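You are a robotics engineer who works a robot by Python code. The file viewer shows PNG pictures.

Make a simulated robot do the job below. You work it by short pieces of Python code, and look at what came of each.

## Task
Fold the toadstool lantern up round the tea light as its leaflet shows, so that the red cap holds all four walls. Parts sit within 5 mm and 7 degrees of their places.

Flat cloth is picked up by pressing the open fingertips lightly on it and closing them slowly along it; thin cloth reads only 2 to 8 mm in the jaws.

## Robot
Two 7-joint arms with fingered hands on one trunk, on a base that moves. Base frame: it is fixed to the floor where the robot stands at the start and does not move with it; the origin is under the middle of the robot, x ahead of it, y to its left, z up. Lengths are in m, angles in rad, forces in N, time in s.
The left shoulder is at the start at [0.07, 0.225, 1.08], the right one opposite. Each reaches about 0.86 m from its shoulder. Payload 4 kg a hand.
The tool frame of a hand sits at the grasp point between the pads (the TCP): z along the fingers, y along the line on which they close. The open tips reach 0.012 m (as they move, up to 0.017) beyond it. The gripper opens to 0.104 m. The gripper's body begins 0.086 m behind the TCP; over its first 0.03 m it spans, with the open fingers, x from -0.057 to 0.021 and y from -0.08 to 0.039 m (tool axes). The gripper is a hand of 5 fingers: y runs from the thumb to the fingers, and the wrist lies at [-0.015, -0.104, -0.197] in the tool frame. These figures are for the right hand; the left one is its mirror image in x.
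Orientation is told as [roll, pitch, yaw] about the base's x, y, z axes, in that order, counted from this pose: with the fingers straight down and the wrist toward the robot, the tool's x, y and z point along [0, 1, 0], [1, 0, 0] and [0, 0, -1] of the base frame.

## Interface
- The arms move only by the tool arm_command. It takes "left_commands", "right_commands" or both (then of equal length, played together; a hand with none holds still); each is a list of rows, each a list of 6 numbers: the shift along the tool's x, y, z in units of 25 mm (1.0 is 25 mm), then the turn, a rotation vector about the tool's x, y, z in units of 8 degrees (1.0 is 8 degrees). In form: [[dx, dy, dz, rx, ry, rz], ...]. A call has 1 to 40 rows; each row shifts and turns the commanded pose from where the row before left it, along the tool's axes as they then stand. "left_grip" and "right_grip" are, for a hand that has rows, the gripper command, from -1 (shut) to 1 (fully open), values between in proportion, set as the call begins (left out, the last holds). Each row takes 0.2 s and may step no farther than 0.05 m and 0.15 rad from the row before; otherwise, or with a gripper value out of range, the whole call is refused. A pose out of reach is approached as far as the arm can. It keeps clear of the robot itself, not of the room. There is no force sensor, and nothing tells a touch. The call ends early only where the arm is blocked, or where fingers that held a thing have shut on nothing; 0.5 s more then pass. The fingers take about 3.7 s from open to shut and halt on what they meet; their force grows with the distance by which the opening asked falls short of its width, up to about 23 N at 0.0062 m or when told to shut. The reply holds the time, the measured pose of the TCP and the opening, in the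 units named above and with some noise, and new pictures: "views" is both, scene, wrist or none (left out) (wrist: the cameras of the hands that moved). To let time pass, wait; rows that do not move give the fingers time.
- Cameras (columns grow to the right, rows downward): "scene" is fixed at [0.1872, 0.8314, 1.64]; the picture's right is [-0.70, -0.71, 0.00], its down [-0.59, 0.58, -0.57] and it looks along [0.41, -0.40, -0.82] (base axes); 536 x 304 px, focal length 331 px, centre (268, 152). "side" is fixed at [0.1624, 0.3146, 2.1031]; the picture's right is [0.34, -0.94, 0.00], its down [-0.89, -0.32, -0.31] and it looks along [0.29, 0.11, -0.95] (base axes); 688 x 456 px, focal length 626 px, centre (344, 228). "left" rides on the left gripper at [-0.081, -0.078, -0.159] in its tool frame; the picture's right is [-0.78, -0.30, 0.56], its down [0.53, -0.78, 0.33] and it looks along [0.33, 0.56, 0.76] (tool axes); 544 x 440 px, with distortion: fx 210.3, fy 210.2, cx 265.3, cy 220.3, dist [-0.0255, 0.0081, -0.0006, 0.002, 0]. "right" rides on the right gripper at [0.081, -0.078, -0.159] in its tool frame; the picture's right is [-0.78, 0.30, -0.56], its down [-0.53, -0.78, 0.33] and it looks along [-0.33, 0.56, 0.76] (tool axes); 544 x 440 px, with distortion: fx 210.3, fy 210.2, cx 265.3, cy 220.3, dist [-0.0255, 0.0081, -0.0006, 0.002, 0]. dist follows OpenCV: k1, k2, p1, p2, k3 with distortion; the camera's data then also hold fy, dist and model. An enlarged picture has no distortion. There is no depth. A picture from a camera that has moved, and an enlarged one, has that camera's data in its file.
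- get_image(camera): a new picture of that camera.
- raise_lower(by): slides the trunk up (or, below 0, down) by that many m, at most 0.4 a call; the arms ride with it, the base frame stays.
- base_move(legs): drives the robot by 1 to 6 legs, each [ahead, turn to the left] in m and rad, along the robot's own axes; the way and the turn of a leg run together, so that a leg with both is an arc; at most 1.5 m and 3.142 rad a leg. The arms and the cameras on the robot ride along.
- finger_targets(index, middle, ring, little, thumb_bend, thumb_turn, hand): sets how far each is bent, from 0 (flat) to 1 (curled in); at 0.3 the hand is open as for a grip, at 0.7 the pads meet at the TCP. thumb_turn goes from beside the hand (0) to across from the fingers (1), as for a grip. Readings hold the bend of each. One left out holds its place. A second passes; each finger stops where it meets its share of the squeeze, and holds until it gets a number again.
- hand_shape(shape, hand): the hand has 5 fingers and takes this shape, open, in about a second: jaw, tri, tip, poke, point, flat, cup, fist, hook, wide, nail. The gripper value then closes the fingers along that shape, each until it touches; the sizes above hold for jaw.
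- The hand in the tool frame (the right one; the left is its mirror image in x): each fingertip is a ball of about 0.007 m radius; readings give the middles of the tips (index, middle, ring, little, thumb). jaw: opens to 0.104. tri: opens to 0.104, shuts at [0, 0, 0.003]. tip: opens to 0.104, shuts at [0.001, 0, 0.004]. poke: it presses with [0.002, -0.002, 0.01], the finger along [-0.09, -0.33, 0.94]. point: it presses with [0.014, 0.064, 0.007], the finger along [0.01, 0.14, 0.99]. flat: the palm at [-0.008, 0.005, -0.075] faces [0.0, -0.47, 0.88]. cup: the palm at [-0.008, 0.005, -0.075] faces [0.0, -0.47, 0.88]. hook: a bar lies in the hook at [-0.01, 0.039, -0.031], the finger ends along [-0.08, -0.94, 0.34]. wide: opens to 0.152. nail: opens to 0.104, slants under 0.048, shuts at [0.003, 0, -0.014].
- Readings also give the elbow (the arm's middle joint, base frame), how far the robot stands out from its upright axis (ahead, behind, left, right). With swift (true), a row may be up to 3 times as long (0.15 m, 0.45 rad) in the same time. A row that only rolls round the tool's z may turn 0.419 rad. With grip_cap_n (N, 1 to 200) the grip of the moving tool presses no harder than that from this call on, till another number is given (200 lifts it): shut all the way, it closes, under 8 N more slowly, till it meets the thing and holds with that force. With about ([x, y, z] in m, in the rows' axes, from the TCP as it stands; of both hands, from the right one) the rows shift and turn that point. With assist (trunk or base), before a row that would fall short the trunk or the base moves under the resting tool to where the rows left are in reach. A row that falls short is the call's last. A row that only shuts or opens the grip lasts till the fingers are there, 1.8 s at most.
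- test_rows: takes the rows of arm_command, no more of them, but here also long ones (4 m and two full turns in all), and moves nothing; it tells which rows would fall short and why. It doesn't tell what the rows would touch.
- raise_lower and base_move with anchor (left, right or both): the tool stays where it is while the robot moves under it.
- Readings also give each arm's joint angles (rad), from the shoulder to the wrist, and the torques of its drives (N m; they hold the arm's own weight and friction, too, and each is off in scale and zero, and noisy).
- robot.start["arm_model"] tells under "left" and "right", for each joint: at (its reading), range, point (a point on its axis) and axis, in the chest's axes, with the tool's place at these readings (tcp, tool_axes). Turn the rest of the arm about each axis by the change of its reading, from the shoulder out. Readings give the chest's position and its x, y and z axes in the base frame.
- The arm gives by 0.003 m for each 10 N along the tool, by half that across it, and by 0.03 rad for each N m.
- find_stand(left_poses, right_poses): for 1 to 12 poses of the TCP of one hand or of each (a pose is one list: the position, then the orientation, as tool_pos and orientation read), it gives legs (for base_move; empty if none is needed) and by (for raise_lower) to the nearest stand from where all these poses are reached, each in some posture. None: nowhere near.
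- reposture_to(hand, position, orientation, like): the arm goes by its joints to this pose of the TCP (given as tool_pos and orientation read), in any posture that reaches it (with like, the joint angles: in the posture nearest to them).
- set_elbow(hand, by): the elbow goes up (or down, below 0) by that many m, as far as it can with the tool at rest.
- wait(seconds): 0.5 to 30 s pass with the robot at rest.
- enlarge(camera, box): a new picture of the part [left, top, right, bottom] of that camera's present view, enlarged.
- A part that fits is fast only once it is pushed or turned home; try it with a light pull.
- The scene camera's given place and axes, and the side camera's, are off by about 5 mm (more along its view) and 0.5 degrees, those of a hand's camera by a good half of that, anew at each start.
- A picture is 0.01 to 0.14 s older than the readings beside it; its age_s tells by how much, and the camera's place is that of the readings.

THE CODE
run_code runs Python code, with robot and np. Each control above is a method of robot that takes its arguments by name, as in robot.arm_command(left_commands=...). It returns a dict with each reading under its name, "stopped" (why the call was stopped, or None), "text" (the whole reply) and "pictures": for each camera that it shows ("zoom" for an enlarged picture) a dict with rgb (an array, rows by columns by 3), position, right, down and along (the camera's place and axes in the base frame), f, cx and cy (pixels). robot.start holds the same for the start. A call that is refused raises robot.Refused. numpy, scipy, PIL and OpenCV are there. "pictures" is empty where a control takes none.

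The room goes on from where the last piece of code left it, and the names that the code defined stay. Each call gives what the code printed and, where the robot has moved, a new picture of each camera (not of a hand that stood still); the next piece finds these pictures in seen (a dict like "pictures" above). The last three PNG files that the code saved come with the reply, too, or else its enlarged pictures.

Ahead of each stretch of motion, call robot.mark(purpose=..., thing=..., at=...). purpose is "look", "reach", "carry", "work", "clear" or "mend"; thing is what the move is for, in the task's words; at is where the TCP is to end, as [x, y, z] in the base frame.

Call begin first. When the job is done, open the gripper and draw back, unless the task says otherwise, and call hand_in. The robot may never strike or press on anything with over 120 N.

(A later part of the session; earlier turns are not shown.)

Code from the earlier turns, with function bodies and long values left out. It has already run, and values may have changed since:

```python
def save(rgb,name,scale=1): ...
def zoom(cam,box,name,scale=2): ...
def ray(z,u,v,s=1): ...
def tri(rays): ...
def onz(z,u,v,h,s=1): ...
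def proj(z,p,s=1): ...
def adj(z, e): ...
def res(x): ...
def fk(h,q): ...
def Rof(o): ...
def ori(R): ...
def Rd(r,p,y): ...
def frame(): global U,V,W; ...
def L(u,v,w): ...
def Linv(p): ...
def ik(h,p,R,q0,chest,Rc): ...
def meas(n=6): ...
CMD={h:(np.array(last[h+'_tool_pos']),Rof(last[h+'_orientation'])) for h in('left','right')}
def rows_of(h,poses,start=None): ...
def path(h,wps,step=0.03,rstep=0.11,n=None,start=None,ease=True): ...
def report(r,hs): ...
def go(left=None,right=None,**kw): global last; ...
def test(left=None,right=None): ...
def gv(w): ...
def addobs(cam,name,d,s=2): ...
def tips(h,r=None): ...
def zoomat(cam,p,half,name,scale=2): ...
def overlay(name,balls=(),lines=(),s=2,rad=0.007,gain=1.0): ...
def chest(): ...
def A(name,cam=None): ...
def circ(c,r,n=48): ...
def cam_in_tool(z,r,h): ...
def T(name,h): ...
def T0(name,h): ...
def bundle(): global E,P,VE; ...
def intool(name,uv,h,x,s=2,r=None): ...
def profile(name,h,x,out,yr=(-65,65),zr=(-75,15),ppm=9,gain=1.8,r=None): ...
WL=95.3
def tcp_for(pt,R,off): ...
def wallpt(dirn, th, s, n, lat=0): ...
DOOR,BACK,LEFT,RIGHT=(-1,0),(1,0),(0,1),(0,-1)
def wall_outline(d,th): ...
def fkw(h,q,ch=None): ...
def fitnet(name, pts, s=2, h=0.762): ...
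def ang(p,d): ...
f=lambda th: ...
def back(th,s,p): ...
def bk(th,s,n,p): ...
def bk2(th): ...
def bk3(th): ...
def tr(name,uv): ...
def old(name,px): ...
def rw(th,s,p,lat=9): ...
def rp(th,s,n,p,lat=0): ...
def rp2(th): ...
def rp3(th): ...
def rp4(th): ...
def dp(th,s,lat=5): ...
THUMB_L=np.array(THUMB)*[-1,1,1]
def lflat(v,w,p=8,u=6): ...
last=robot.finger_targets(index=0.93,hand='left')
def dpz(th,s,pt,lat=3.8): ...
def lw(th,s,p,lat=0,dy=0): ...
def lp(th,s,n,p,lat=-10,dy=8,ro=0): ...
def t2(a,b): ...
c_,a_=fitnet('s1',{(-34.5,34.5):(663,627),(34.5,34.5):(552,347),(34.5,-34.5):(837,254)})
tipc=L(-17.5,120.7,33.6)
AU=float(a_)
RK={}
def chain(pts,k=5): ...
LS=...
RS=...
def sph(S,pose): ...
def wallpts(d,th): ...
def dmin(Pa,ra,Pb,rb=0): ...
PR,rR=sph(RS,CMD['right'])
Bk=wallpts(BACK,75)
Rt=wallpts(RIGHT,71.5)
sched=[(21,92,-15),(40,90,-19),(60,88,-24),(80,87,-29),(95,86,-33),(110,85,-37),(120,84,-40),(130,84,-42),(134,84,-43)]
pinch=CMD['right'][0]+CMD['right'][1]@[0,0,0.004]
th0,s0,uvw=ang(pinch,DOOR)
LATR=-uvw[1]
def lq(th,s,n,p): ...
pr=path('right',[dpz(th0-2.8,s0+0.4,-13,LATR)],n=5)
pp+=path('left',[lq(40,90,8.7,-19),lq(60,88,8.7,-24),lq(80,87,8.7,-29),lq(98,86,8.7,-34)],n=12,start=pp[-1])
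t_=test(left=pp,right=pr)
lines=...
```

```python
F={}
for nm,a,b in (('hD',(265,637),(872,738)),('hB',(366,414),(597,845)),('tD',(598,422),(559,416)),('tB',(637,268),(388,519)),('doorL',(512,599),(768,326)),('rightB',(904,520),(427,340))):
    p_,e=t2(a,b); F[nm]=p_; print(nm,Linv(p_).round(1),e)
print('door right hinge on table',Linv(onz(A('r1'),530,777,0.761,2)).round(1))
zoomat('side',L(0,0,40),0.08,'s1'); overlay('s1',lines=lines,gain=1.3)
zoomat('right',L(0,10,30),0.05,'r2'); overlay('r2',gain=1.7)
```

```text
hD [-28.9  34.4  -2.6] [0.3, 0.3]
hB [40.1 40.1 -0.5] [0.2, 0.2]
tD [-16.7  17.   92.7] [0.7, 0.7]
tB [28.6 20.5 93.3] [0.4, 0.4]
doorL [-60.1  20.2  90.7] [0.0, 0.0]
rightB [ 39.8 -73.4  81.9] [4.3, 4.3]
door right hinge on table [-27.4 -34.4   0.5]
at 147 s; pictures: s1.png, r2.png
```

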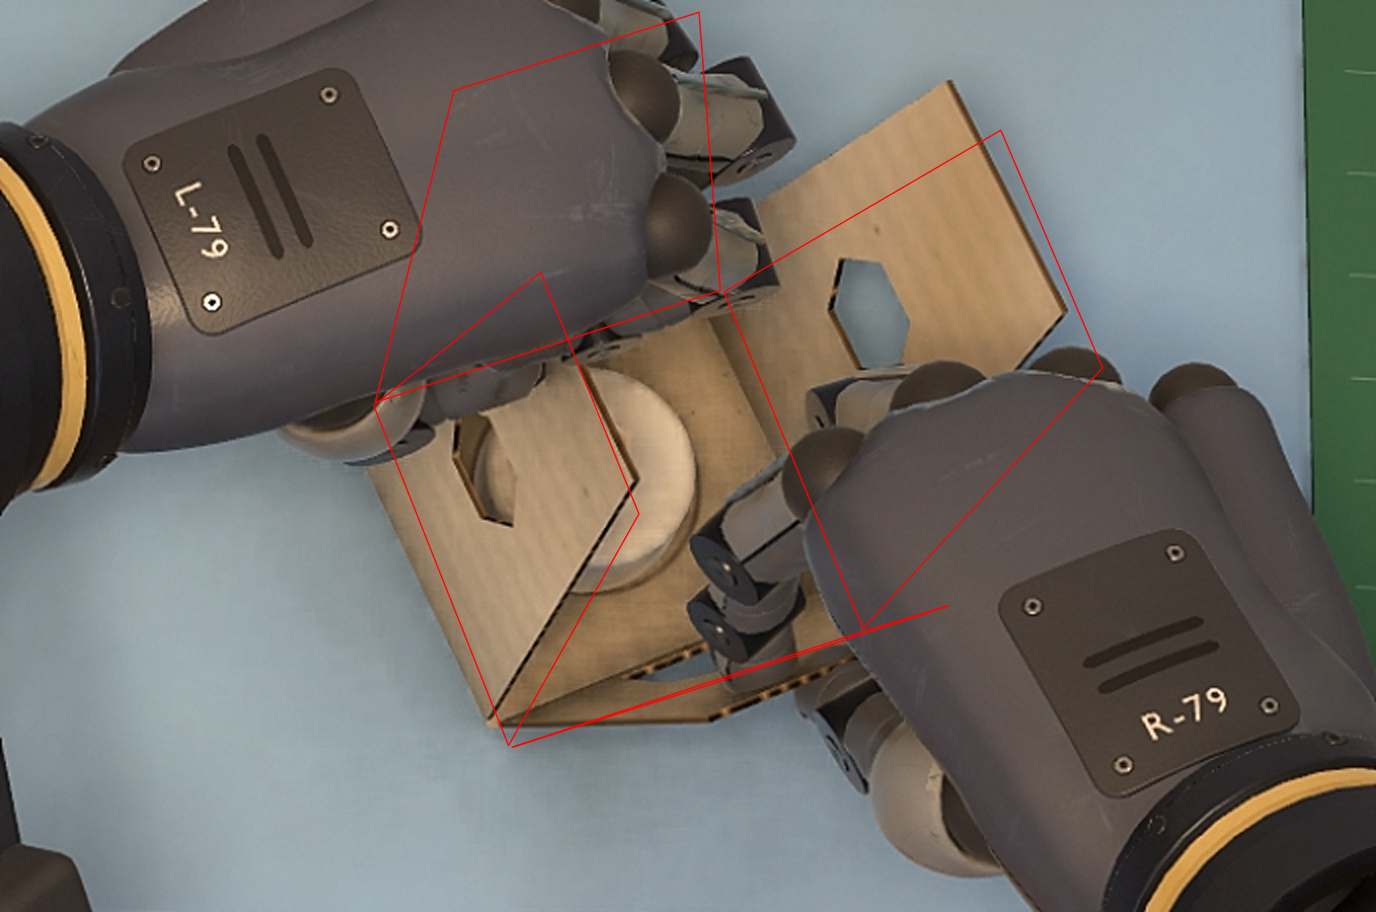

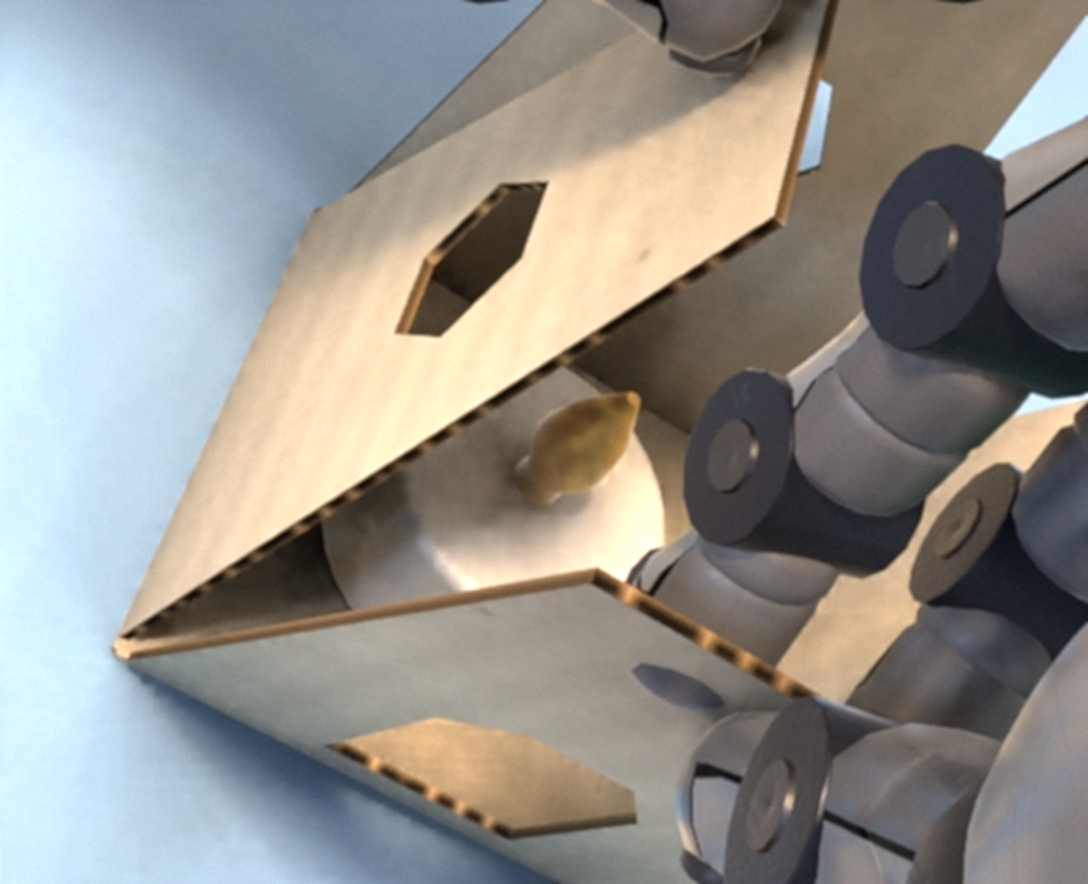

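```python
hD=onz(A('s1'),492,724,0.762,2); print(Linv(hD))
AU=42.3; frame(); CEN=np.r_[(hD+0.0348*U-0.0348*V)[:2],0.7605]; print(CEN)
th=CMD['left'][0]+CMD['left'][1]@THUMB_L; print('thumb cmd',ang(th,LEFT)); LATL=-Linv(th)[0]
def lq(th,s,n,p): return tcp_for(wallpt(LEFT,th,s,n,LATL),Rd(0,p,-48.7),THUMB_L)
pp=path('left',[lq(110,85.5,8.7,-37),lq(120,84.5,8.7,-40),lq(127,84,8.7,-42)],n=8)
t_=test(left=pp)
if 'every row is in reach' in t_['text']:
    go(left=pp)
    lines=[wall_outline(DOOR,71),wall_outline(BACK,75),wall_outline(RIGHT,71.5),wall_outline(LEFT,127)]
    zoomat('right',L(0,5,45),0.07,'r1'); overlay('r1',balls=tips('left')[4:],lines=lines,gain=1.4)
    zoomat('left',L(0,0,50),0.085,'l2'); overlay('l2',balls=tips('left')[4:],lines=lines,gain=1.3)
    zoomat('side',L(0,0,40),0.08,'s1'); overlay('s1',lines=lines,gain=1.3)
```

```text
[-29.5678  35.9966   1.5   ]
[0.6317 0.2378 0.7605]
thumb cmd (94.9, 86.7, array([ 6.3, 27.1, 87.1]))
8 rows: every row is in reach
left fingertips at the last pose, as now bent (base frame): [[0.633, 0.24, 0.866], [0.648, 0.245, 0.874], [0.655, 0.261, 0.878], [0.659, 0.272, 0.883], [0.642, 0.235, 0.834]]
t 149.1 stopped None
left pos [0.6626 0.212  0.8421] ori [  0.1 -42.2 -48.8] err mm [-1.  -1.   0.8] rot err [-0.07 -0.18 -0.04] w 0.0182
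  q [0.36, 0.223, -0.384, 1.51, 1.515, -0.934, -1.176] tq [12.89, 0.1, 1.55, 8.1, 0.74, 0.37, 0.0] elbow [0.2274, 0.3724, 0.876]
  tips [[-0.0052, -0.0135, -0.0452], [0.0089, -0.0042, -0.0459], [0.0255, -0.0072, -0.0554], [0.0368, -0.0077, -0.0627], [-0.001, -0.0275, -0.0153]] bend [0.93, 0.93, 0.95, 0.96, 0.43, 1.0]
  index/thumb in lantern frame [  1.    0.6 106. ] [ 5.  -9.2 74.5]
["left joints allow a turn about the tool's z of: [2.618, -1.047]"]
at 149 s; pictures: scene, left, side, r1.png, l2.png, s1.png
```

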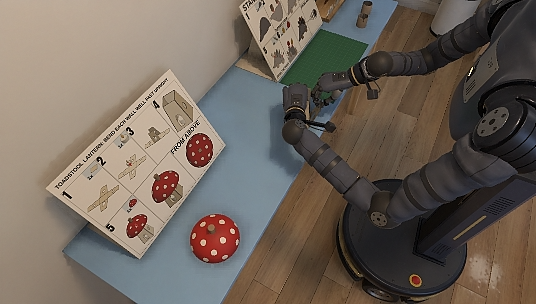

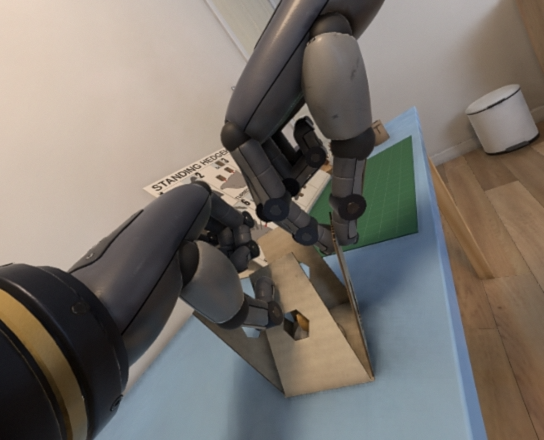

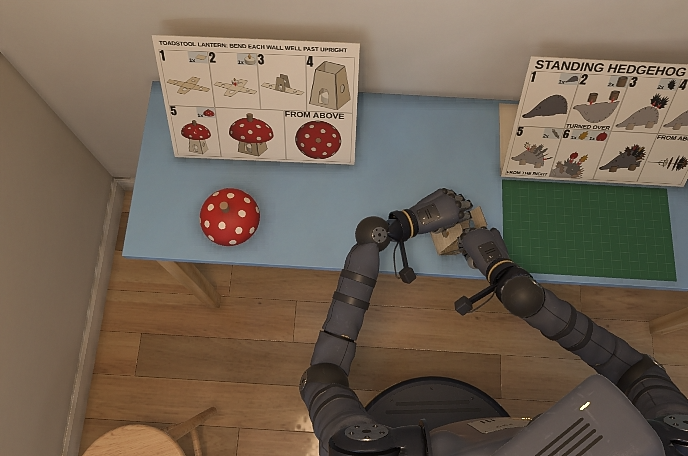

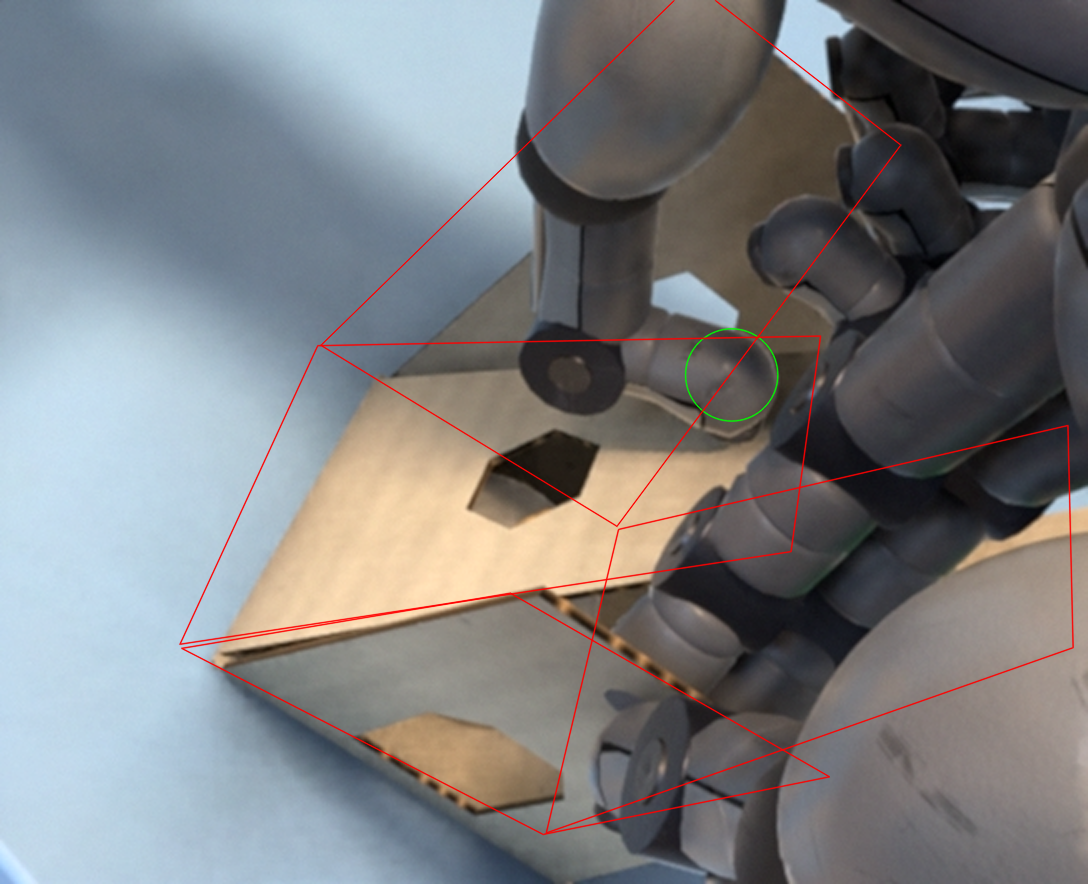

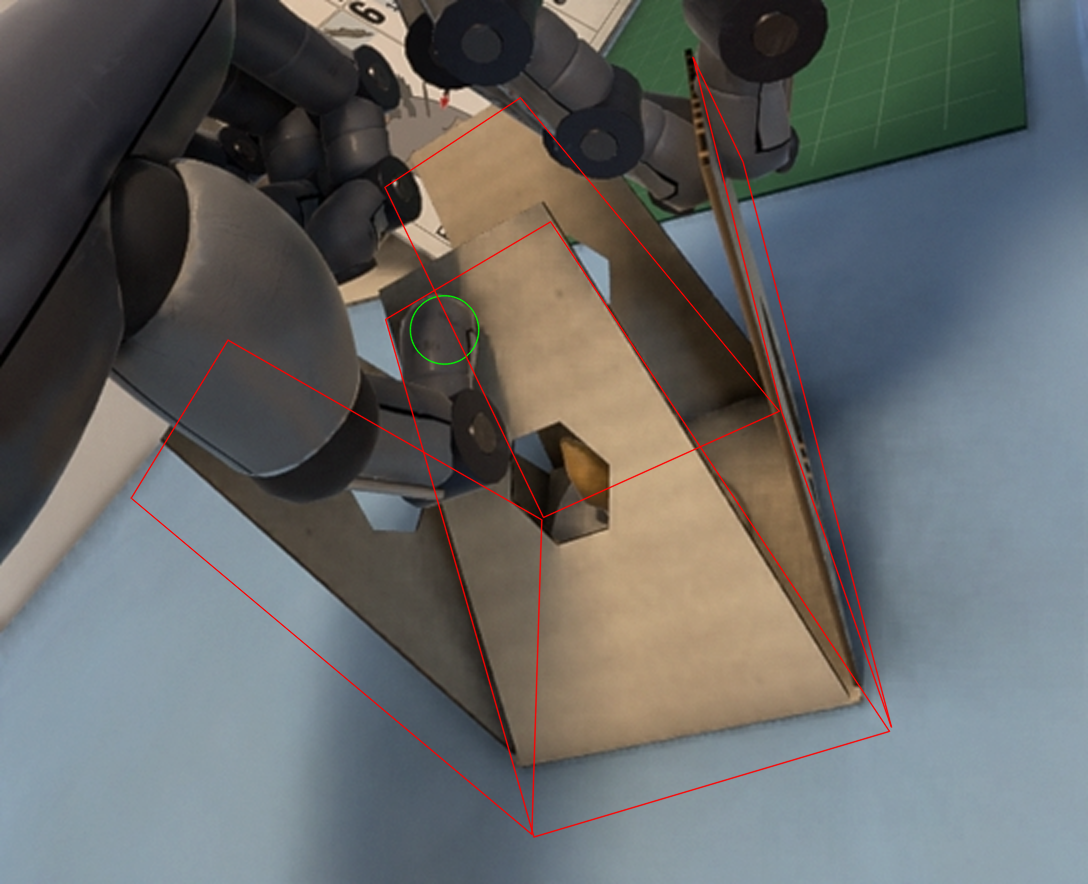

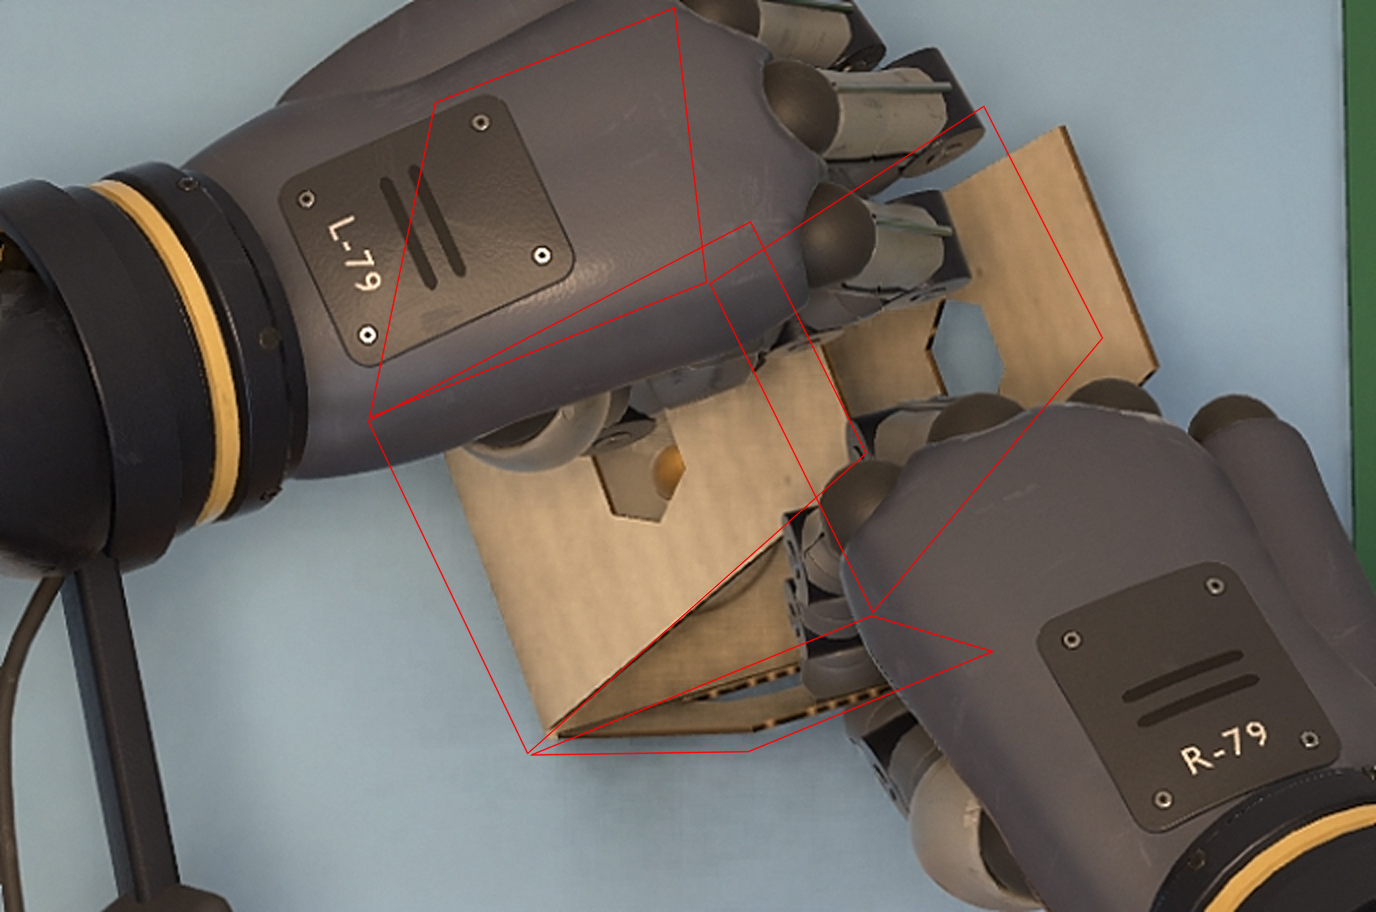

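```python
report(last,['right'])
F={}
for nm,obs_ in dict(hD={'r1':(216,661),'l2':(858,702),'s1':(552,738)},hB={'r1':(378,378),'l2':(523,766)},tB={'r1':(815,352),'l2':(381,292)},doorL={'r1':(543,590),'l2':(705,160),'s1':(755,728)},win_lo={'r1':(468,508),'l2':(609,529),'s1':(612,516)},win_hi={'r1':(556,430),'l2':(512,440)}).items():
    p_,e=tri([ray(A(k),*v,2) for k,v in obs_.items()]); F[nm]=p_; print(nm,Linv(p_).round(1),e)
print('hD on table (side,left)',Linv(onz(A('s1'),552,738,0.7615,2)).round(1),Linv(onz(A('l2'),858,702,0.761,2)).round(1),'hB',Linv(onz(A('l2'),523,766,0.761,2)).round(1),Linv(onz(A('r1'),378,378,0.7615,2)).round(1),'hinge line pt',Linv(onz(A('s1'),445,455,0.7615,2)).round(1))
print('right tips',Linv(onz(A('s1'),1062,127,0.7605+0.091,2)).round(1),Linv(onz(A('s1'),1157,368,0.7605+0.091,2)).round(1))
```

```text
t 149.1 stopped None
right pos [0.5871 0.1944 0.8443] ori [ -0.1 -12.7  40.6] err mm [-0.1  0.3  1. ] rot err [-0.27  0.14 -0.  ] w 0.0001
  q [0.384, 0.314, -0.873, 2.112, 0.0, -1.389, 0.661] tq [10.37, -3.19, 3.6, 3.65, -0.53, 0.88, 0.02] elbow [0.4488, -0.1909, 0.8846]
  tips [[0.0024, 0.0055, 0.0036], [-0.0119, 0.0053, 0.0029], [-0.0255, -0.0041, -0.0659], [-0.037, -0.0065, -0.0701], [-0.003, -0.0048, 0.0033]] bend [0.71, 0.71, 1.0, 1.0, 0.7, 1.0]
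  index/thumb in lantern frame [-56.    0.1  81.5] [-66.3  -5.   79.5]
["left joints allow a turn about the tool's z of: [2.618, -1.047]"]
hD [-31.6  28.   -1.9] [0.6, 1.5, 1.2]
hB [38.6 20.7 -2.3] [0.6, 0.6]
tB [ 15.2 -19.5  82.5] [2.5, 2.5]
doorL [-62.2  19.5  91.4] [1.0, 1.2, 0.6]
win_lo [-5.6  8.6 30.4] [1.1, 1.3, 0.9]
win_hi [-0.9  6.  53.7] [2.4, 2.4]
hD on table (side,left) [-33.2  29.2   1. ] [-30.7  29.2   0.5] hB [37.3 22.3  0.5] [34.7 21.8  1. ] hinge line pt [22.6 24.4  1. ]
right tips [ 14.2 -75.6  91. ] [-31.3 -71.   91. ]
at 149 s; pictures: none, as the robot has not moved
```

```python
hD=L(-33,29.2,0); AU=37.1; frame(); CEN=np.r_[(hD+0.0348*U-0.0348*V)[:2],0.7605]; print(CEN)
th=CMD['left'][0]+CMD['left'][1]@THUMB_L; a0,r0,uvw=ang(th,LEFT); LATL=-uvw[0]; s0=np.sqrt(r0**2-8.7**2); th0=a0+np.degrees(np.arcsin(8.7/r0)); print(th0,s0,uvw)
pp=path('left',[lq(128,s0-3.5,8.7,-43)],n=4)
go(left=pp)
lines=[wall_outline(DOOR,72),wall_outline(BACK,75),wall_outline(RIGHT,71.5),wall_outline(LEFT,128)]
zoomat('right',L(0,5,45),0.07,'r1'); overlay('r1',balls=tips('left')[4:],lines=lines,gain=1.4)
zoomat('left',L(0,0,50),0.085,'l2'); overlay('l2',balls=tips('left')[4:],lines=lines,gain=1.3)
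zoomat('side',L(0,0,40),0.08,'s1'); overlay('s1',lines=lines,gain=1.3)
```

```text
[0.6364 0.2304 0.7605]
121.64326356827651 79.5255304917861 [ 7.8  0.2 73.1]
t 150.3 stopped None
left pos [0.6663 0.209  0.8363] ori [  0.3 -43.2 -48.9] err mm [-0.6  0.4  1.5] rot err [-0.01 -0.29 -0.03] w 0.0182
  q [0.356, 0.204, -0.377, 1.477, 1.538, -0.929, -1.227] tq [13.33, -0.26, 1.12, 7.82, 0.65, 0.29, 0.0] elbow [0.2306, 0.3657, 0.876]
  tips [[-0.0052, -0.0135, -0.0452], [0.0089, -0.0042, -0.0459], [0.0255, -0.0072, -0.0554], [0.0368, -0.0077, -0.0627], [-0.001, -0.0275, -0.0153]] bend [0.93, 0.93, 0.95, 0.96, 0.43, 1.0]
  index/thumb in lantern frame [ 2.7  5.2 99.5] [ 7.7 -4.8 68.1]
["left joints allow a turn about the tool's z of: [2.443, -1.047]"]
at 150 s; pictures: scene, left, side, r1.png, l2.png, s1.png
```

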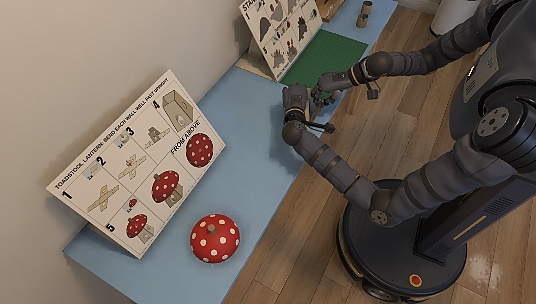

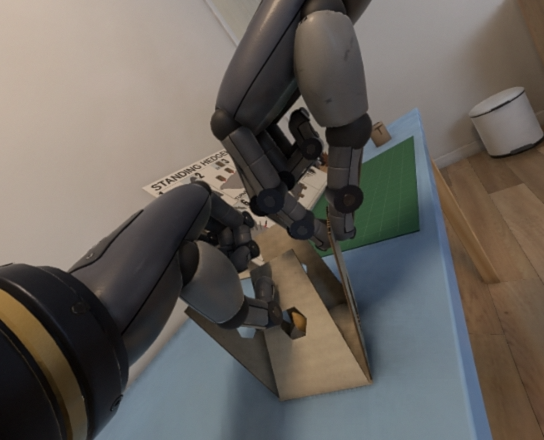

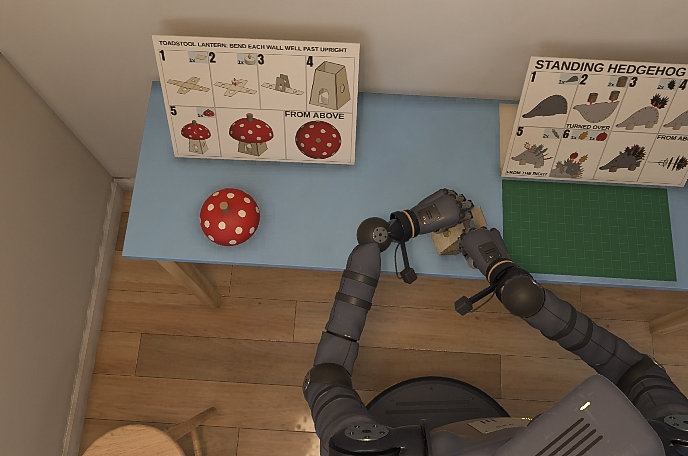

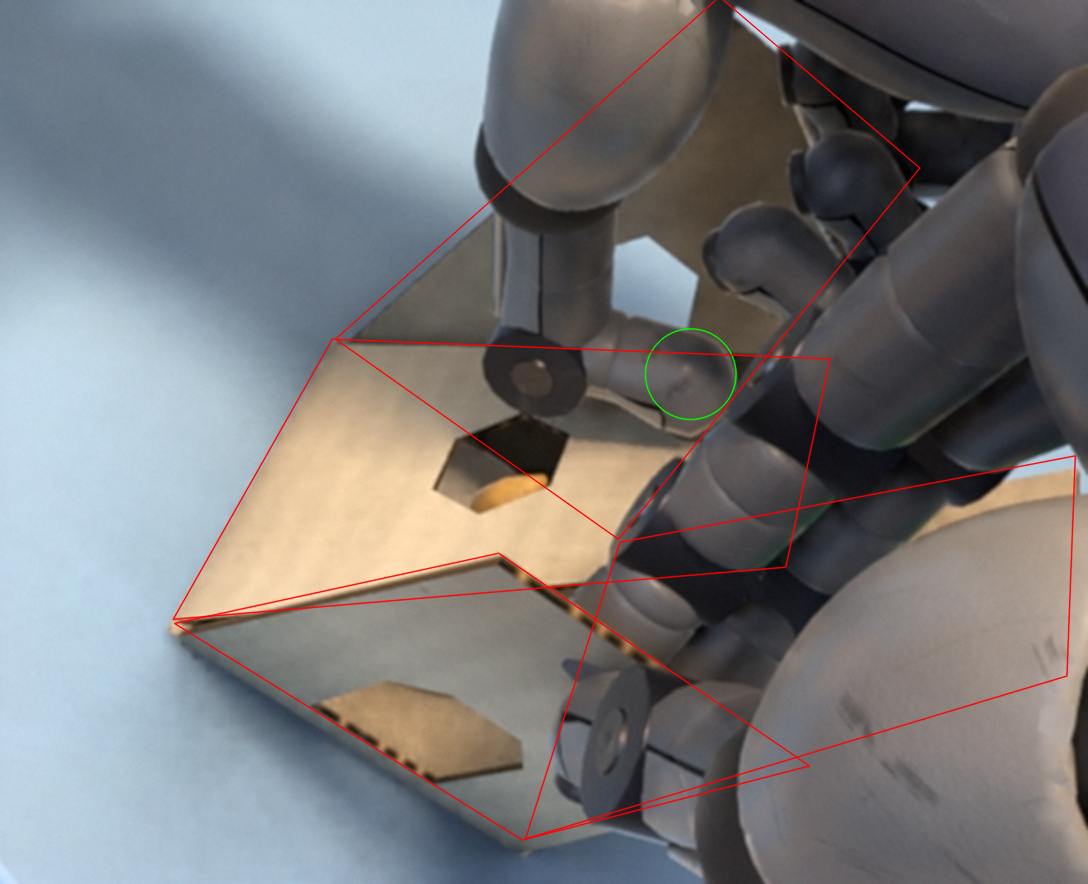

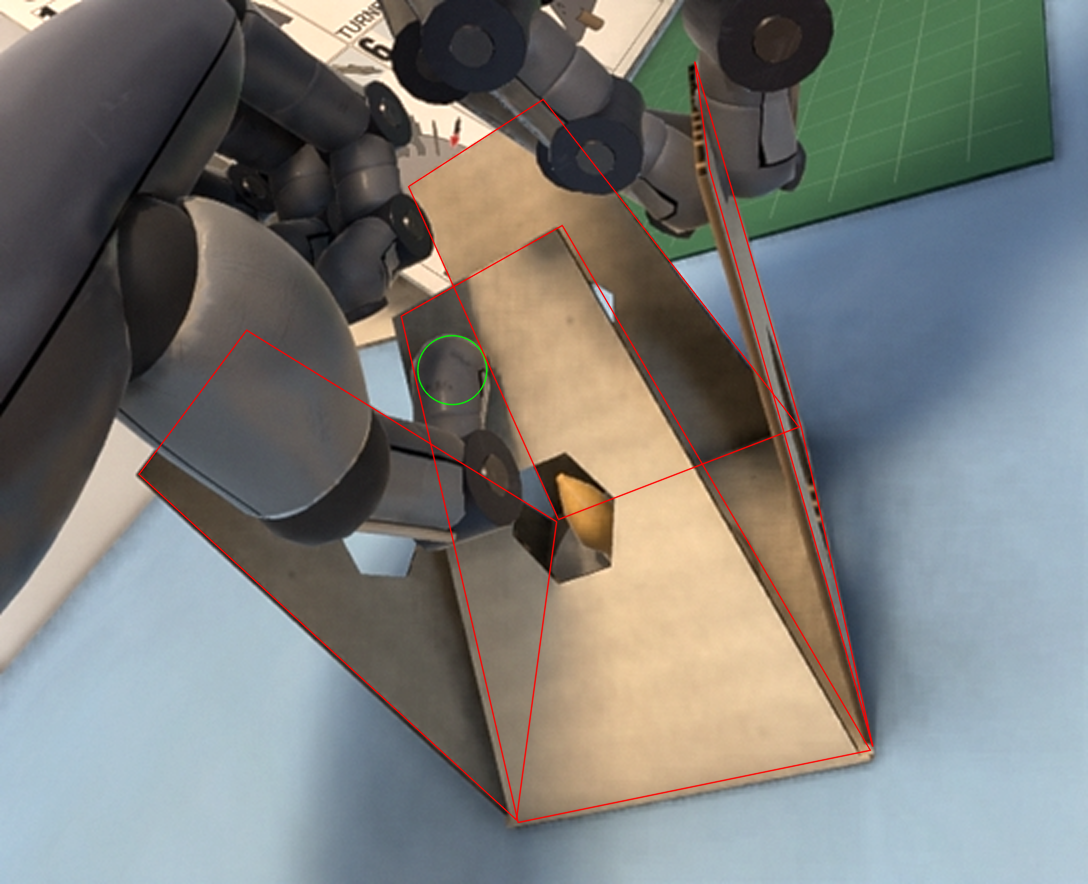

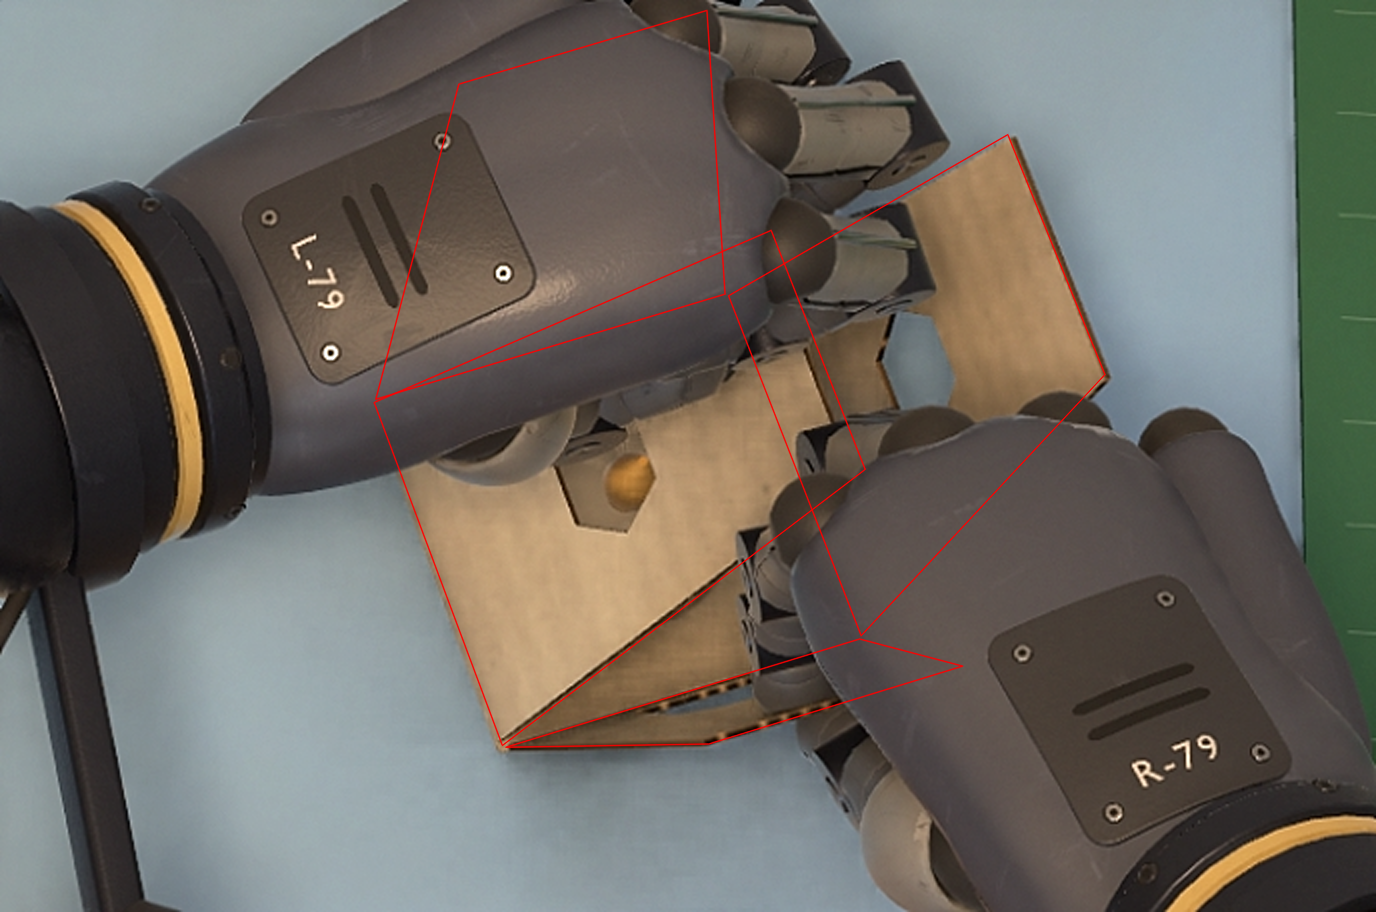

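```python
S1=s0-5.5
go(left=path('left',[lq(132.5,S1,8.7,-43)],n=3))
zoomat('right',L(0,5,45),0.07,'r1'); overlay('r1',balls=tips('left')[4:],lines=lines,gain=1.4)
zoomat('left',L(0,0,50),0.085,'l2'); overlay('l2',balls=tips('left')[4:],lines=lines,gain=1.3)
zoomat('side',L(0,0,40),0.08,'s1'); overlay('s1',lines=lines,gain=1.3)
```

```text
t 151.3 stopped None
left pos [0.6683 0.2044 0.8296] ori [  0.2 -43.2 -48.9] err mm [-0.8 -1.2 -0.4] rot err [-0.07 -0.23 -0.11] w 0.0182
  q [0.374, 0.234, -0.436, 1.461, 1.588, -0.876, -1.243] tq [12.72, -0.82, 1.54, 8.13, 0.61, 0.2, 0.05] elbow [0.2309, 0.3742, 0.8783]
  tips [[-0.0052, -0.0135, -0.0452], [0.0089, -0.0042, -0.0459], [0.0255, -0.0072, -0.0554], [0.0368, -0.0077, -0.0627], [-0.001, -0.0275, -0.0153]] bend [0.93, 0.93, 0.95, 0.96, 0.43, 1.0]
  index/thumb in lantern frame [ 1.6  0.3 92.8] [ 6.6 -9.6 61.4]
["left joints allow a turn about the tool's z of: [2.443, -1.047]"]
at 151 s; pictures: scene, left, side, r1.png, l2.png, s1.png
```

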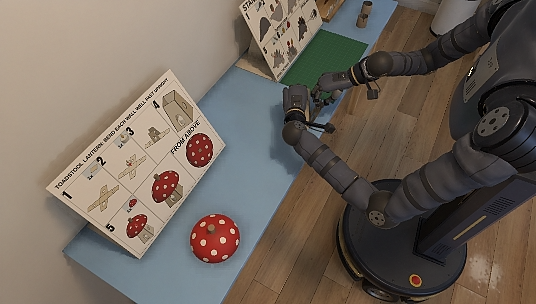

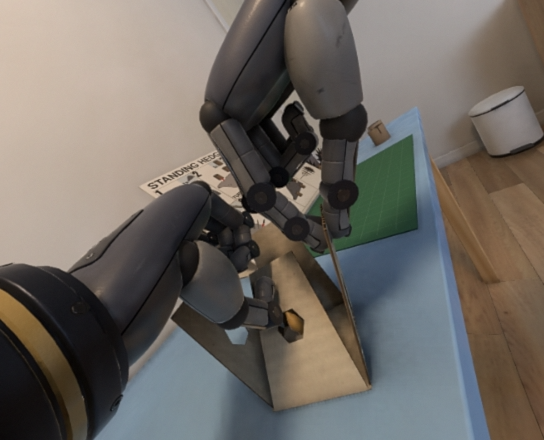

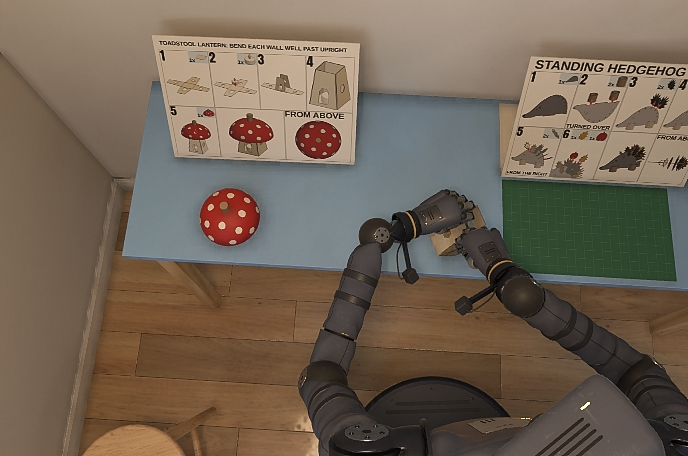

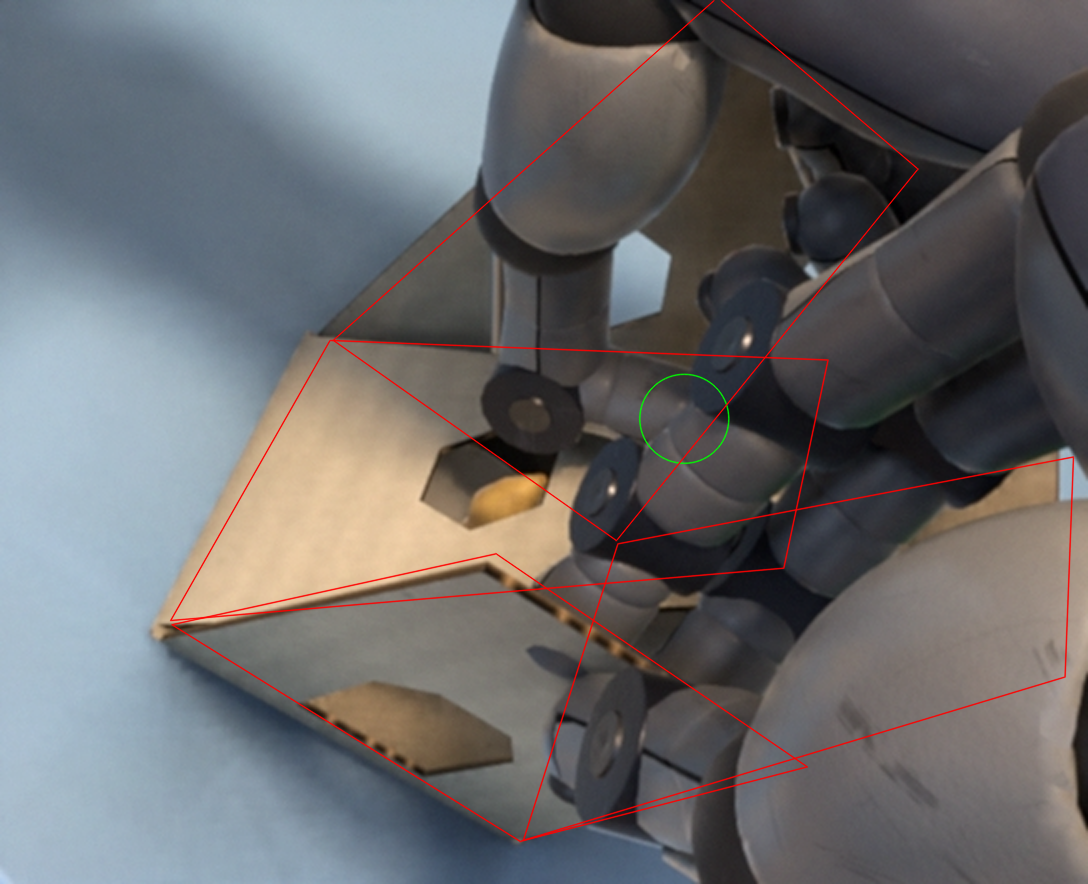

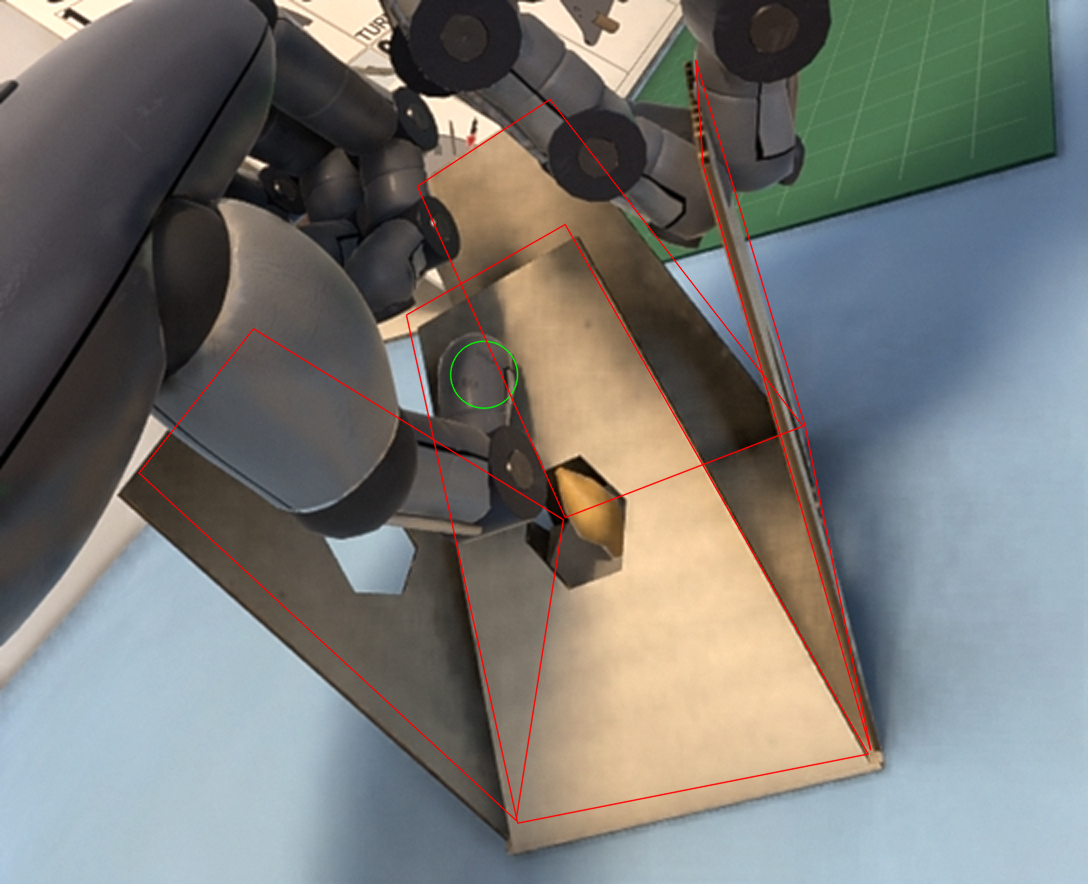

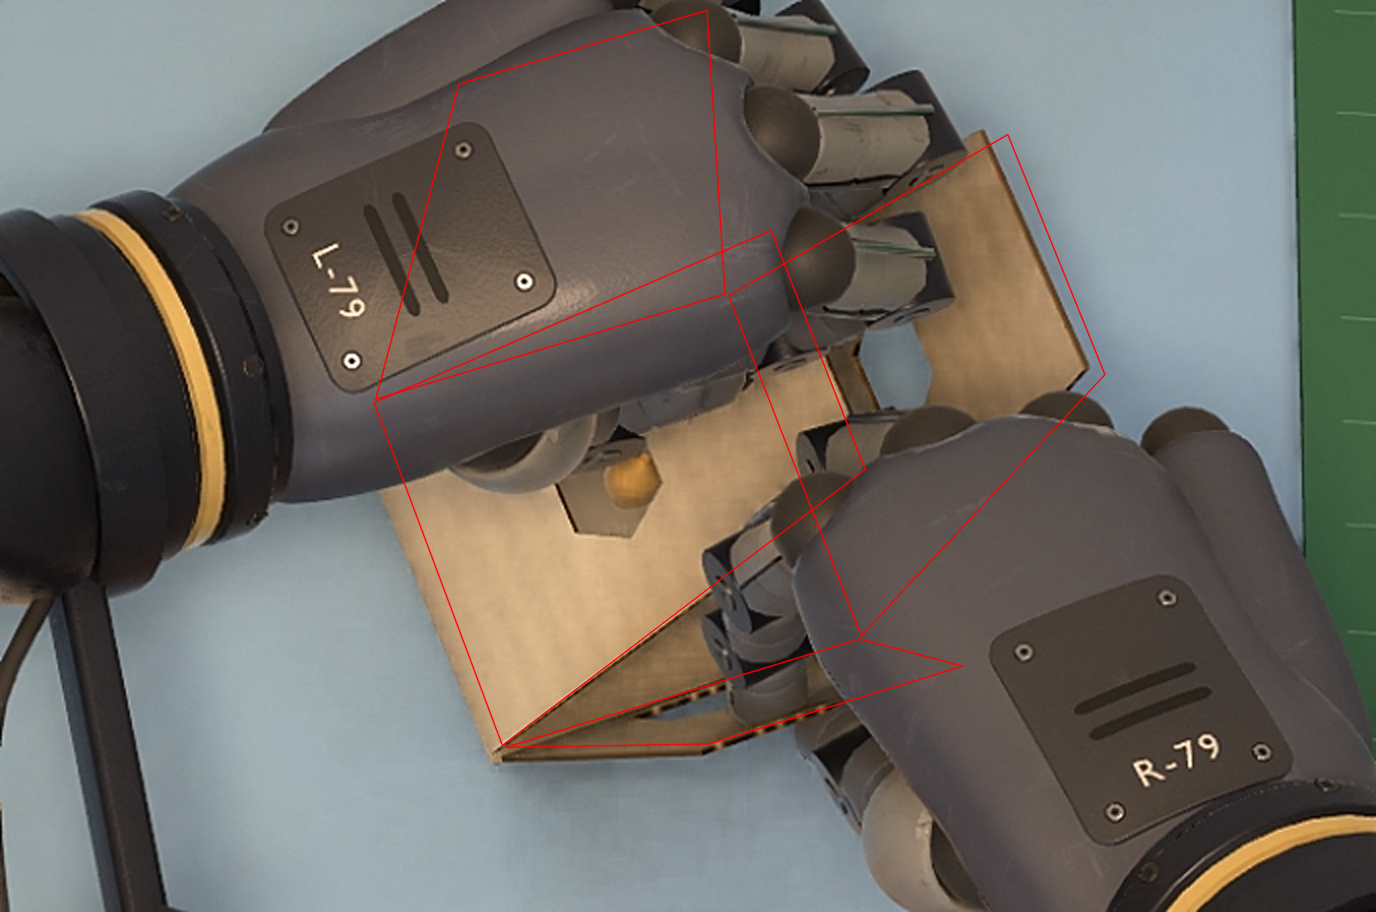

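```python
CEN=L(-1.5,2.7,0); AU=38.0; frame()
th=CMD['left'][0]+CMD['left'][1]@THUMB_L; a0,r0,uvw=ang(th,LEFT); LATL=-uvw[0]; s0=np.sqrt(r0**2-8.7**2); th0=a0+np.degrees(np.arcsin(8.7/r0)); print(th0,s0,uvw)
last=robot.wait(seconds=2.5)
robot.mark(purpose='clear',thing='left wall of the lantern',at=[float(x) for x in lq(64,86,8.7,-28)[0]])
pp=[lq(t,np.interp(t,[64,72,85,100,120,134],[86,83,80,79,78,s0]),8.7,np.interp(t,[64,134],[-28,-43])) for t in (131,126,120,113,106,99,93,88,84,80.5,77.5,75,73,71,68,64)]
go(left=pp)
lines=[wall_outline(DOOR,72),wall_outline(BACK,75),wall_outline(RIGHT,71.5),wall_outline(LEFT,74)]
zoomat('right',L(0,25,55),0.08,'r1'); overlay('r1',balls=tips('left')[4:],lines=lines,gain=1.4)
zoomat('scene',L(0,10,50),0.09,'c1'); overlay('c1',lines=lines,gain=1.3)
zoomat('side',L(0,0,50),0.09,'s1'); overlay('s1',lines=lines,gain=1.3)
```

```text
134.0559404348545 75.70171728567325 [  9.1 -11.9  61.2]
t 157.4 stopped None
left pos [0.6134 0.2767 0.8359] ori [  0.  -28.1 -48.8] err mm [ 0.2 -0.6  1.1] rot err [-0.1  -0.09 -0.12] w 0.0182
  q [0.387, 0.478, -0.456, 1.667, 1.44, -0.998, -0.927] tq [12.24, 3.43, 2.92, 6.79, 0.49, 0.33, 0.06] elbow [0.2, 0.4437, 0.9046]
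  tips [[-0.0052, -0.0135, -0.0452], [0.0089, -0.0042, -0.0459], [0.0255, -0.0072, -0.0554], [0.0368, -0.0077, -0.0627], [-0.001, -0.0275, -0.0153]] bend [0.93, 0.93, 0.95, 0.96, 0.43, 1.0]
  index/thumb in lantern frame [  4.8  80.8 108.9] [ 9.1 79.3 75.9]
["left joints allow a turn about the tool's z of: [2.618, -1.745]"]
at 157 s; pictures: scene, left, side, r1.png, c1.png, s1.png
```

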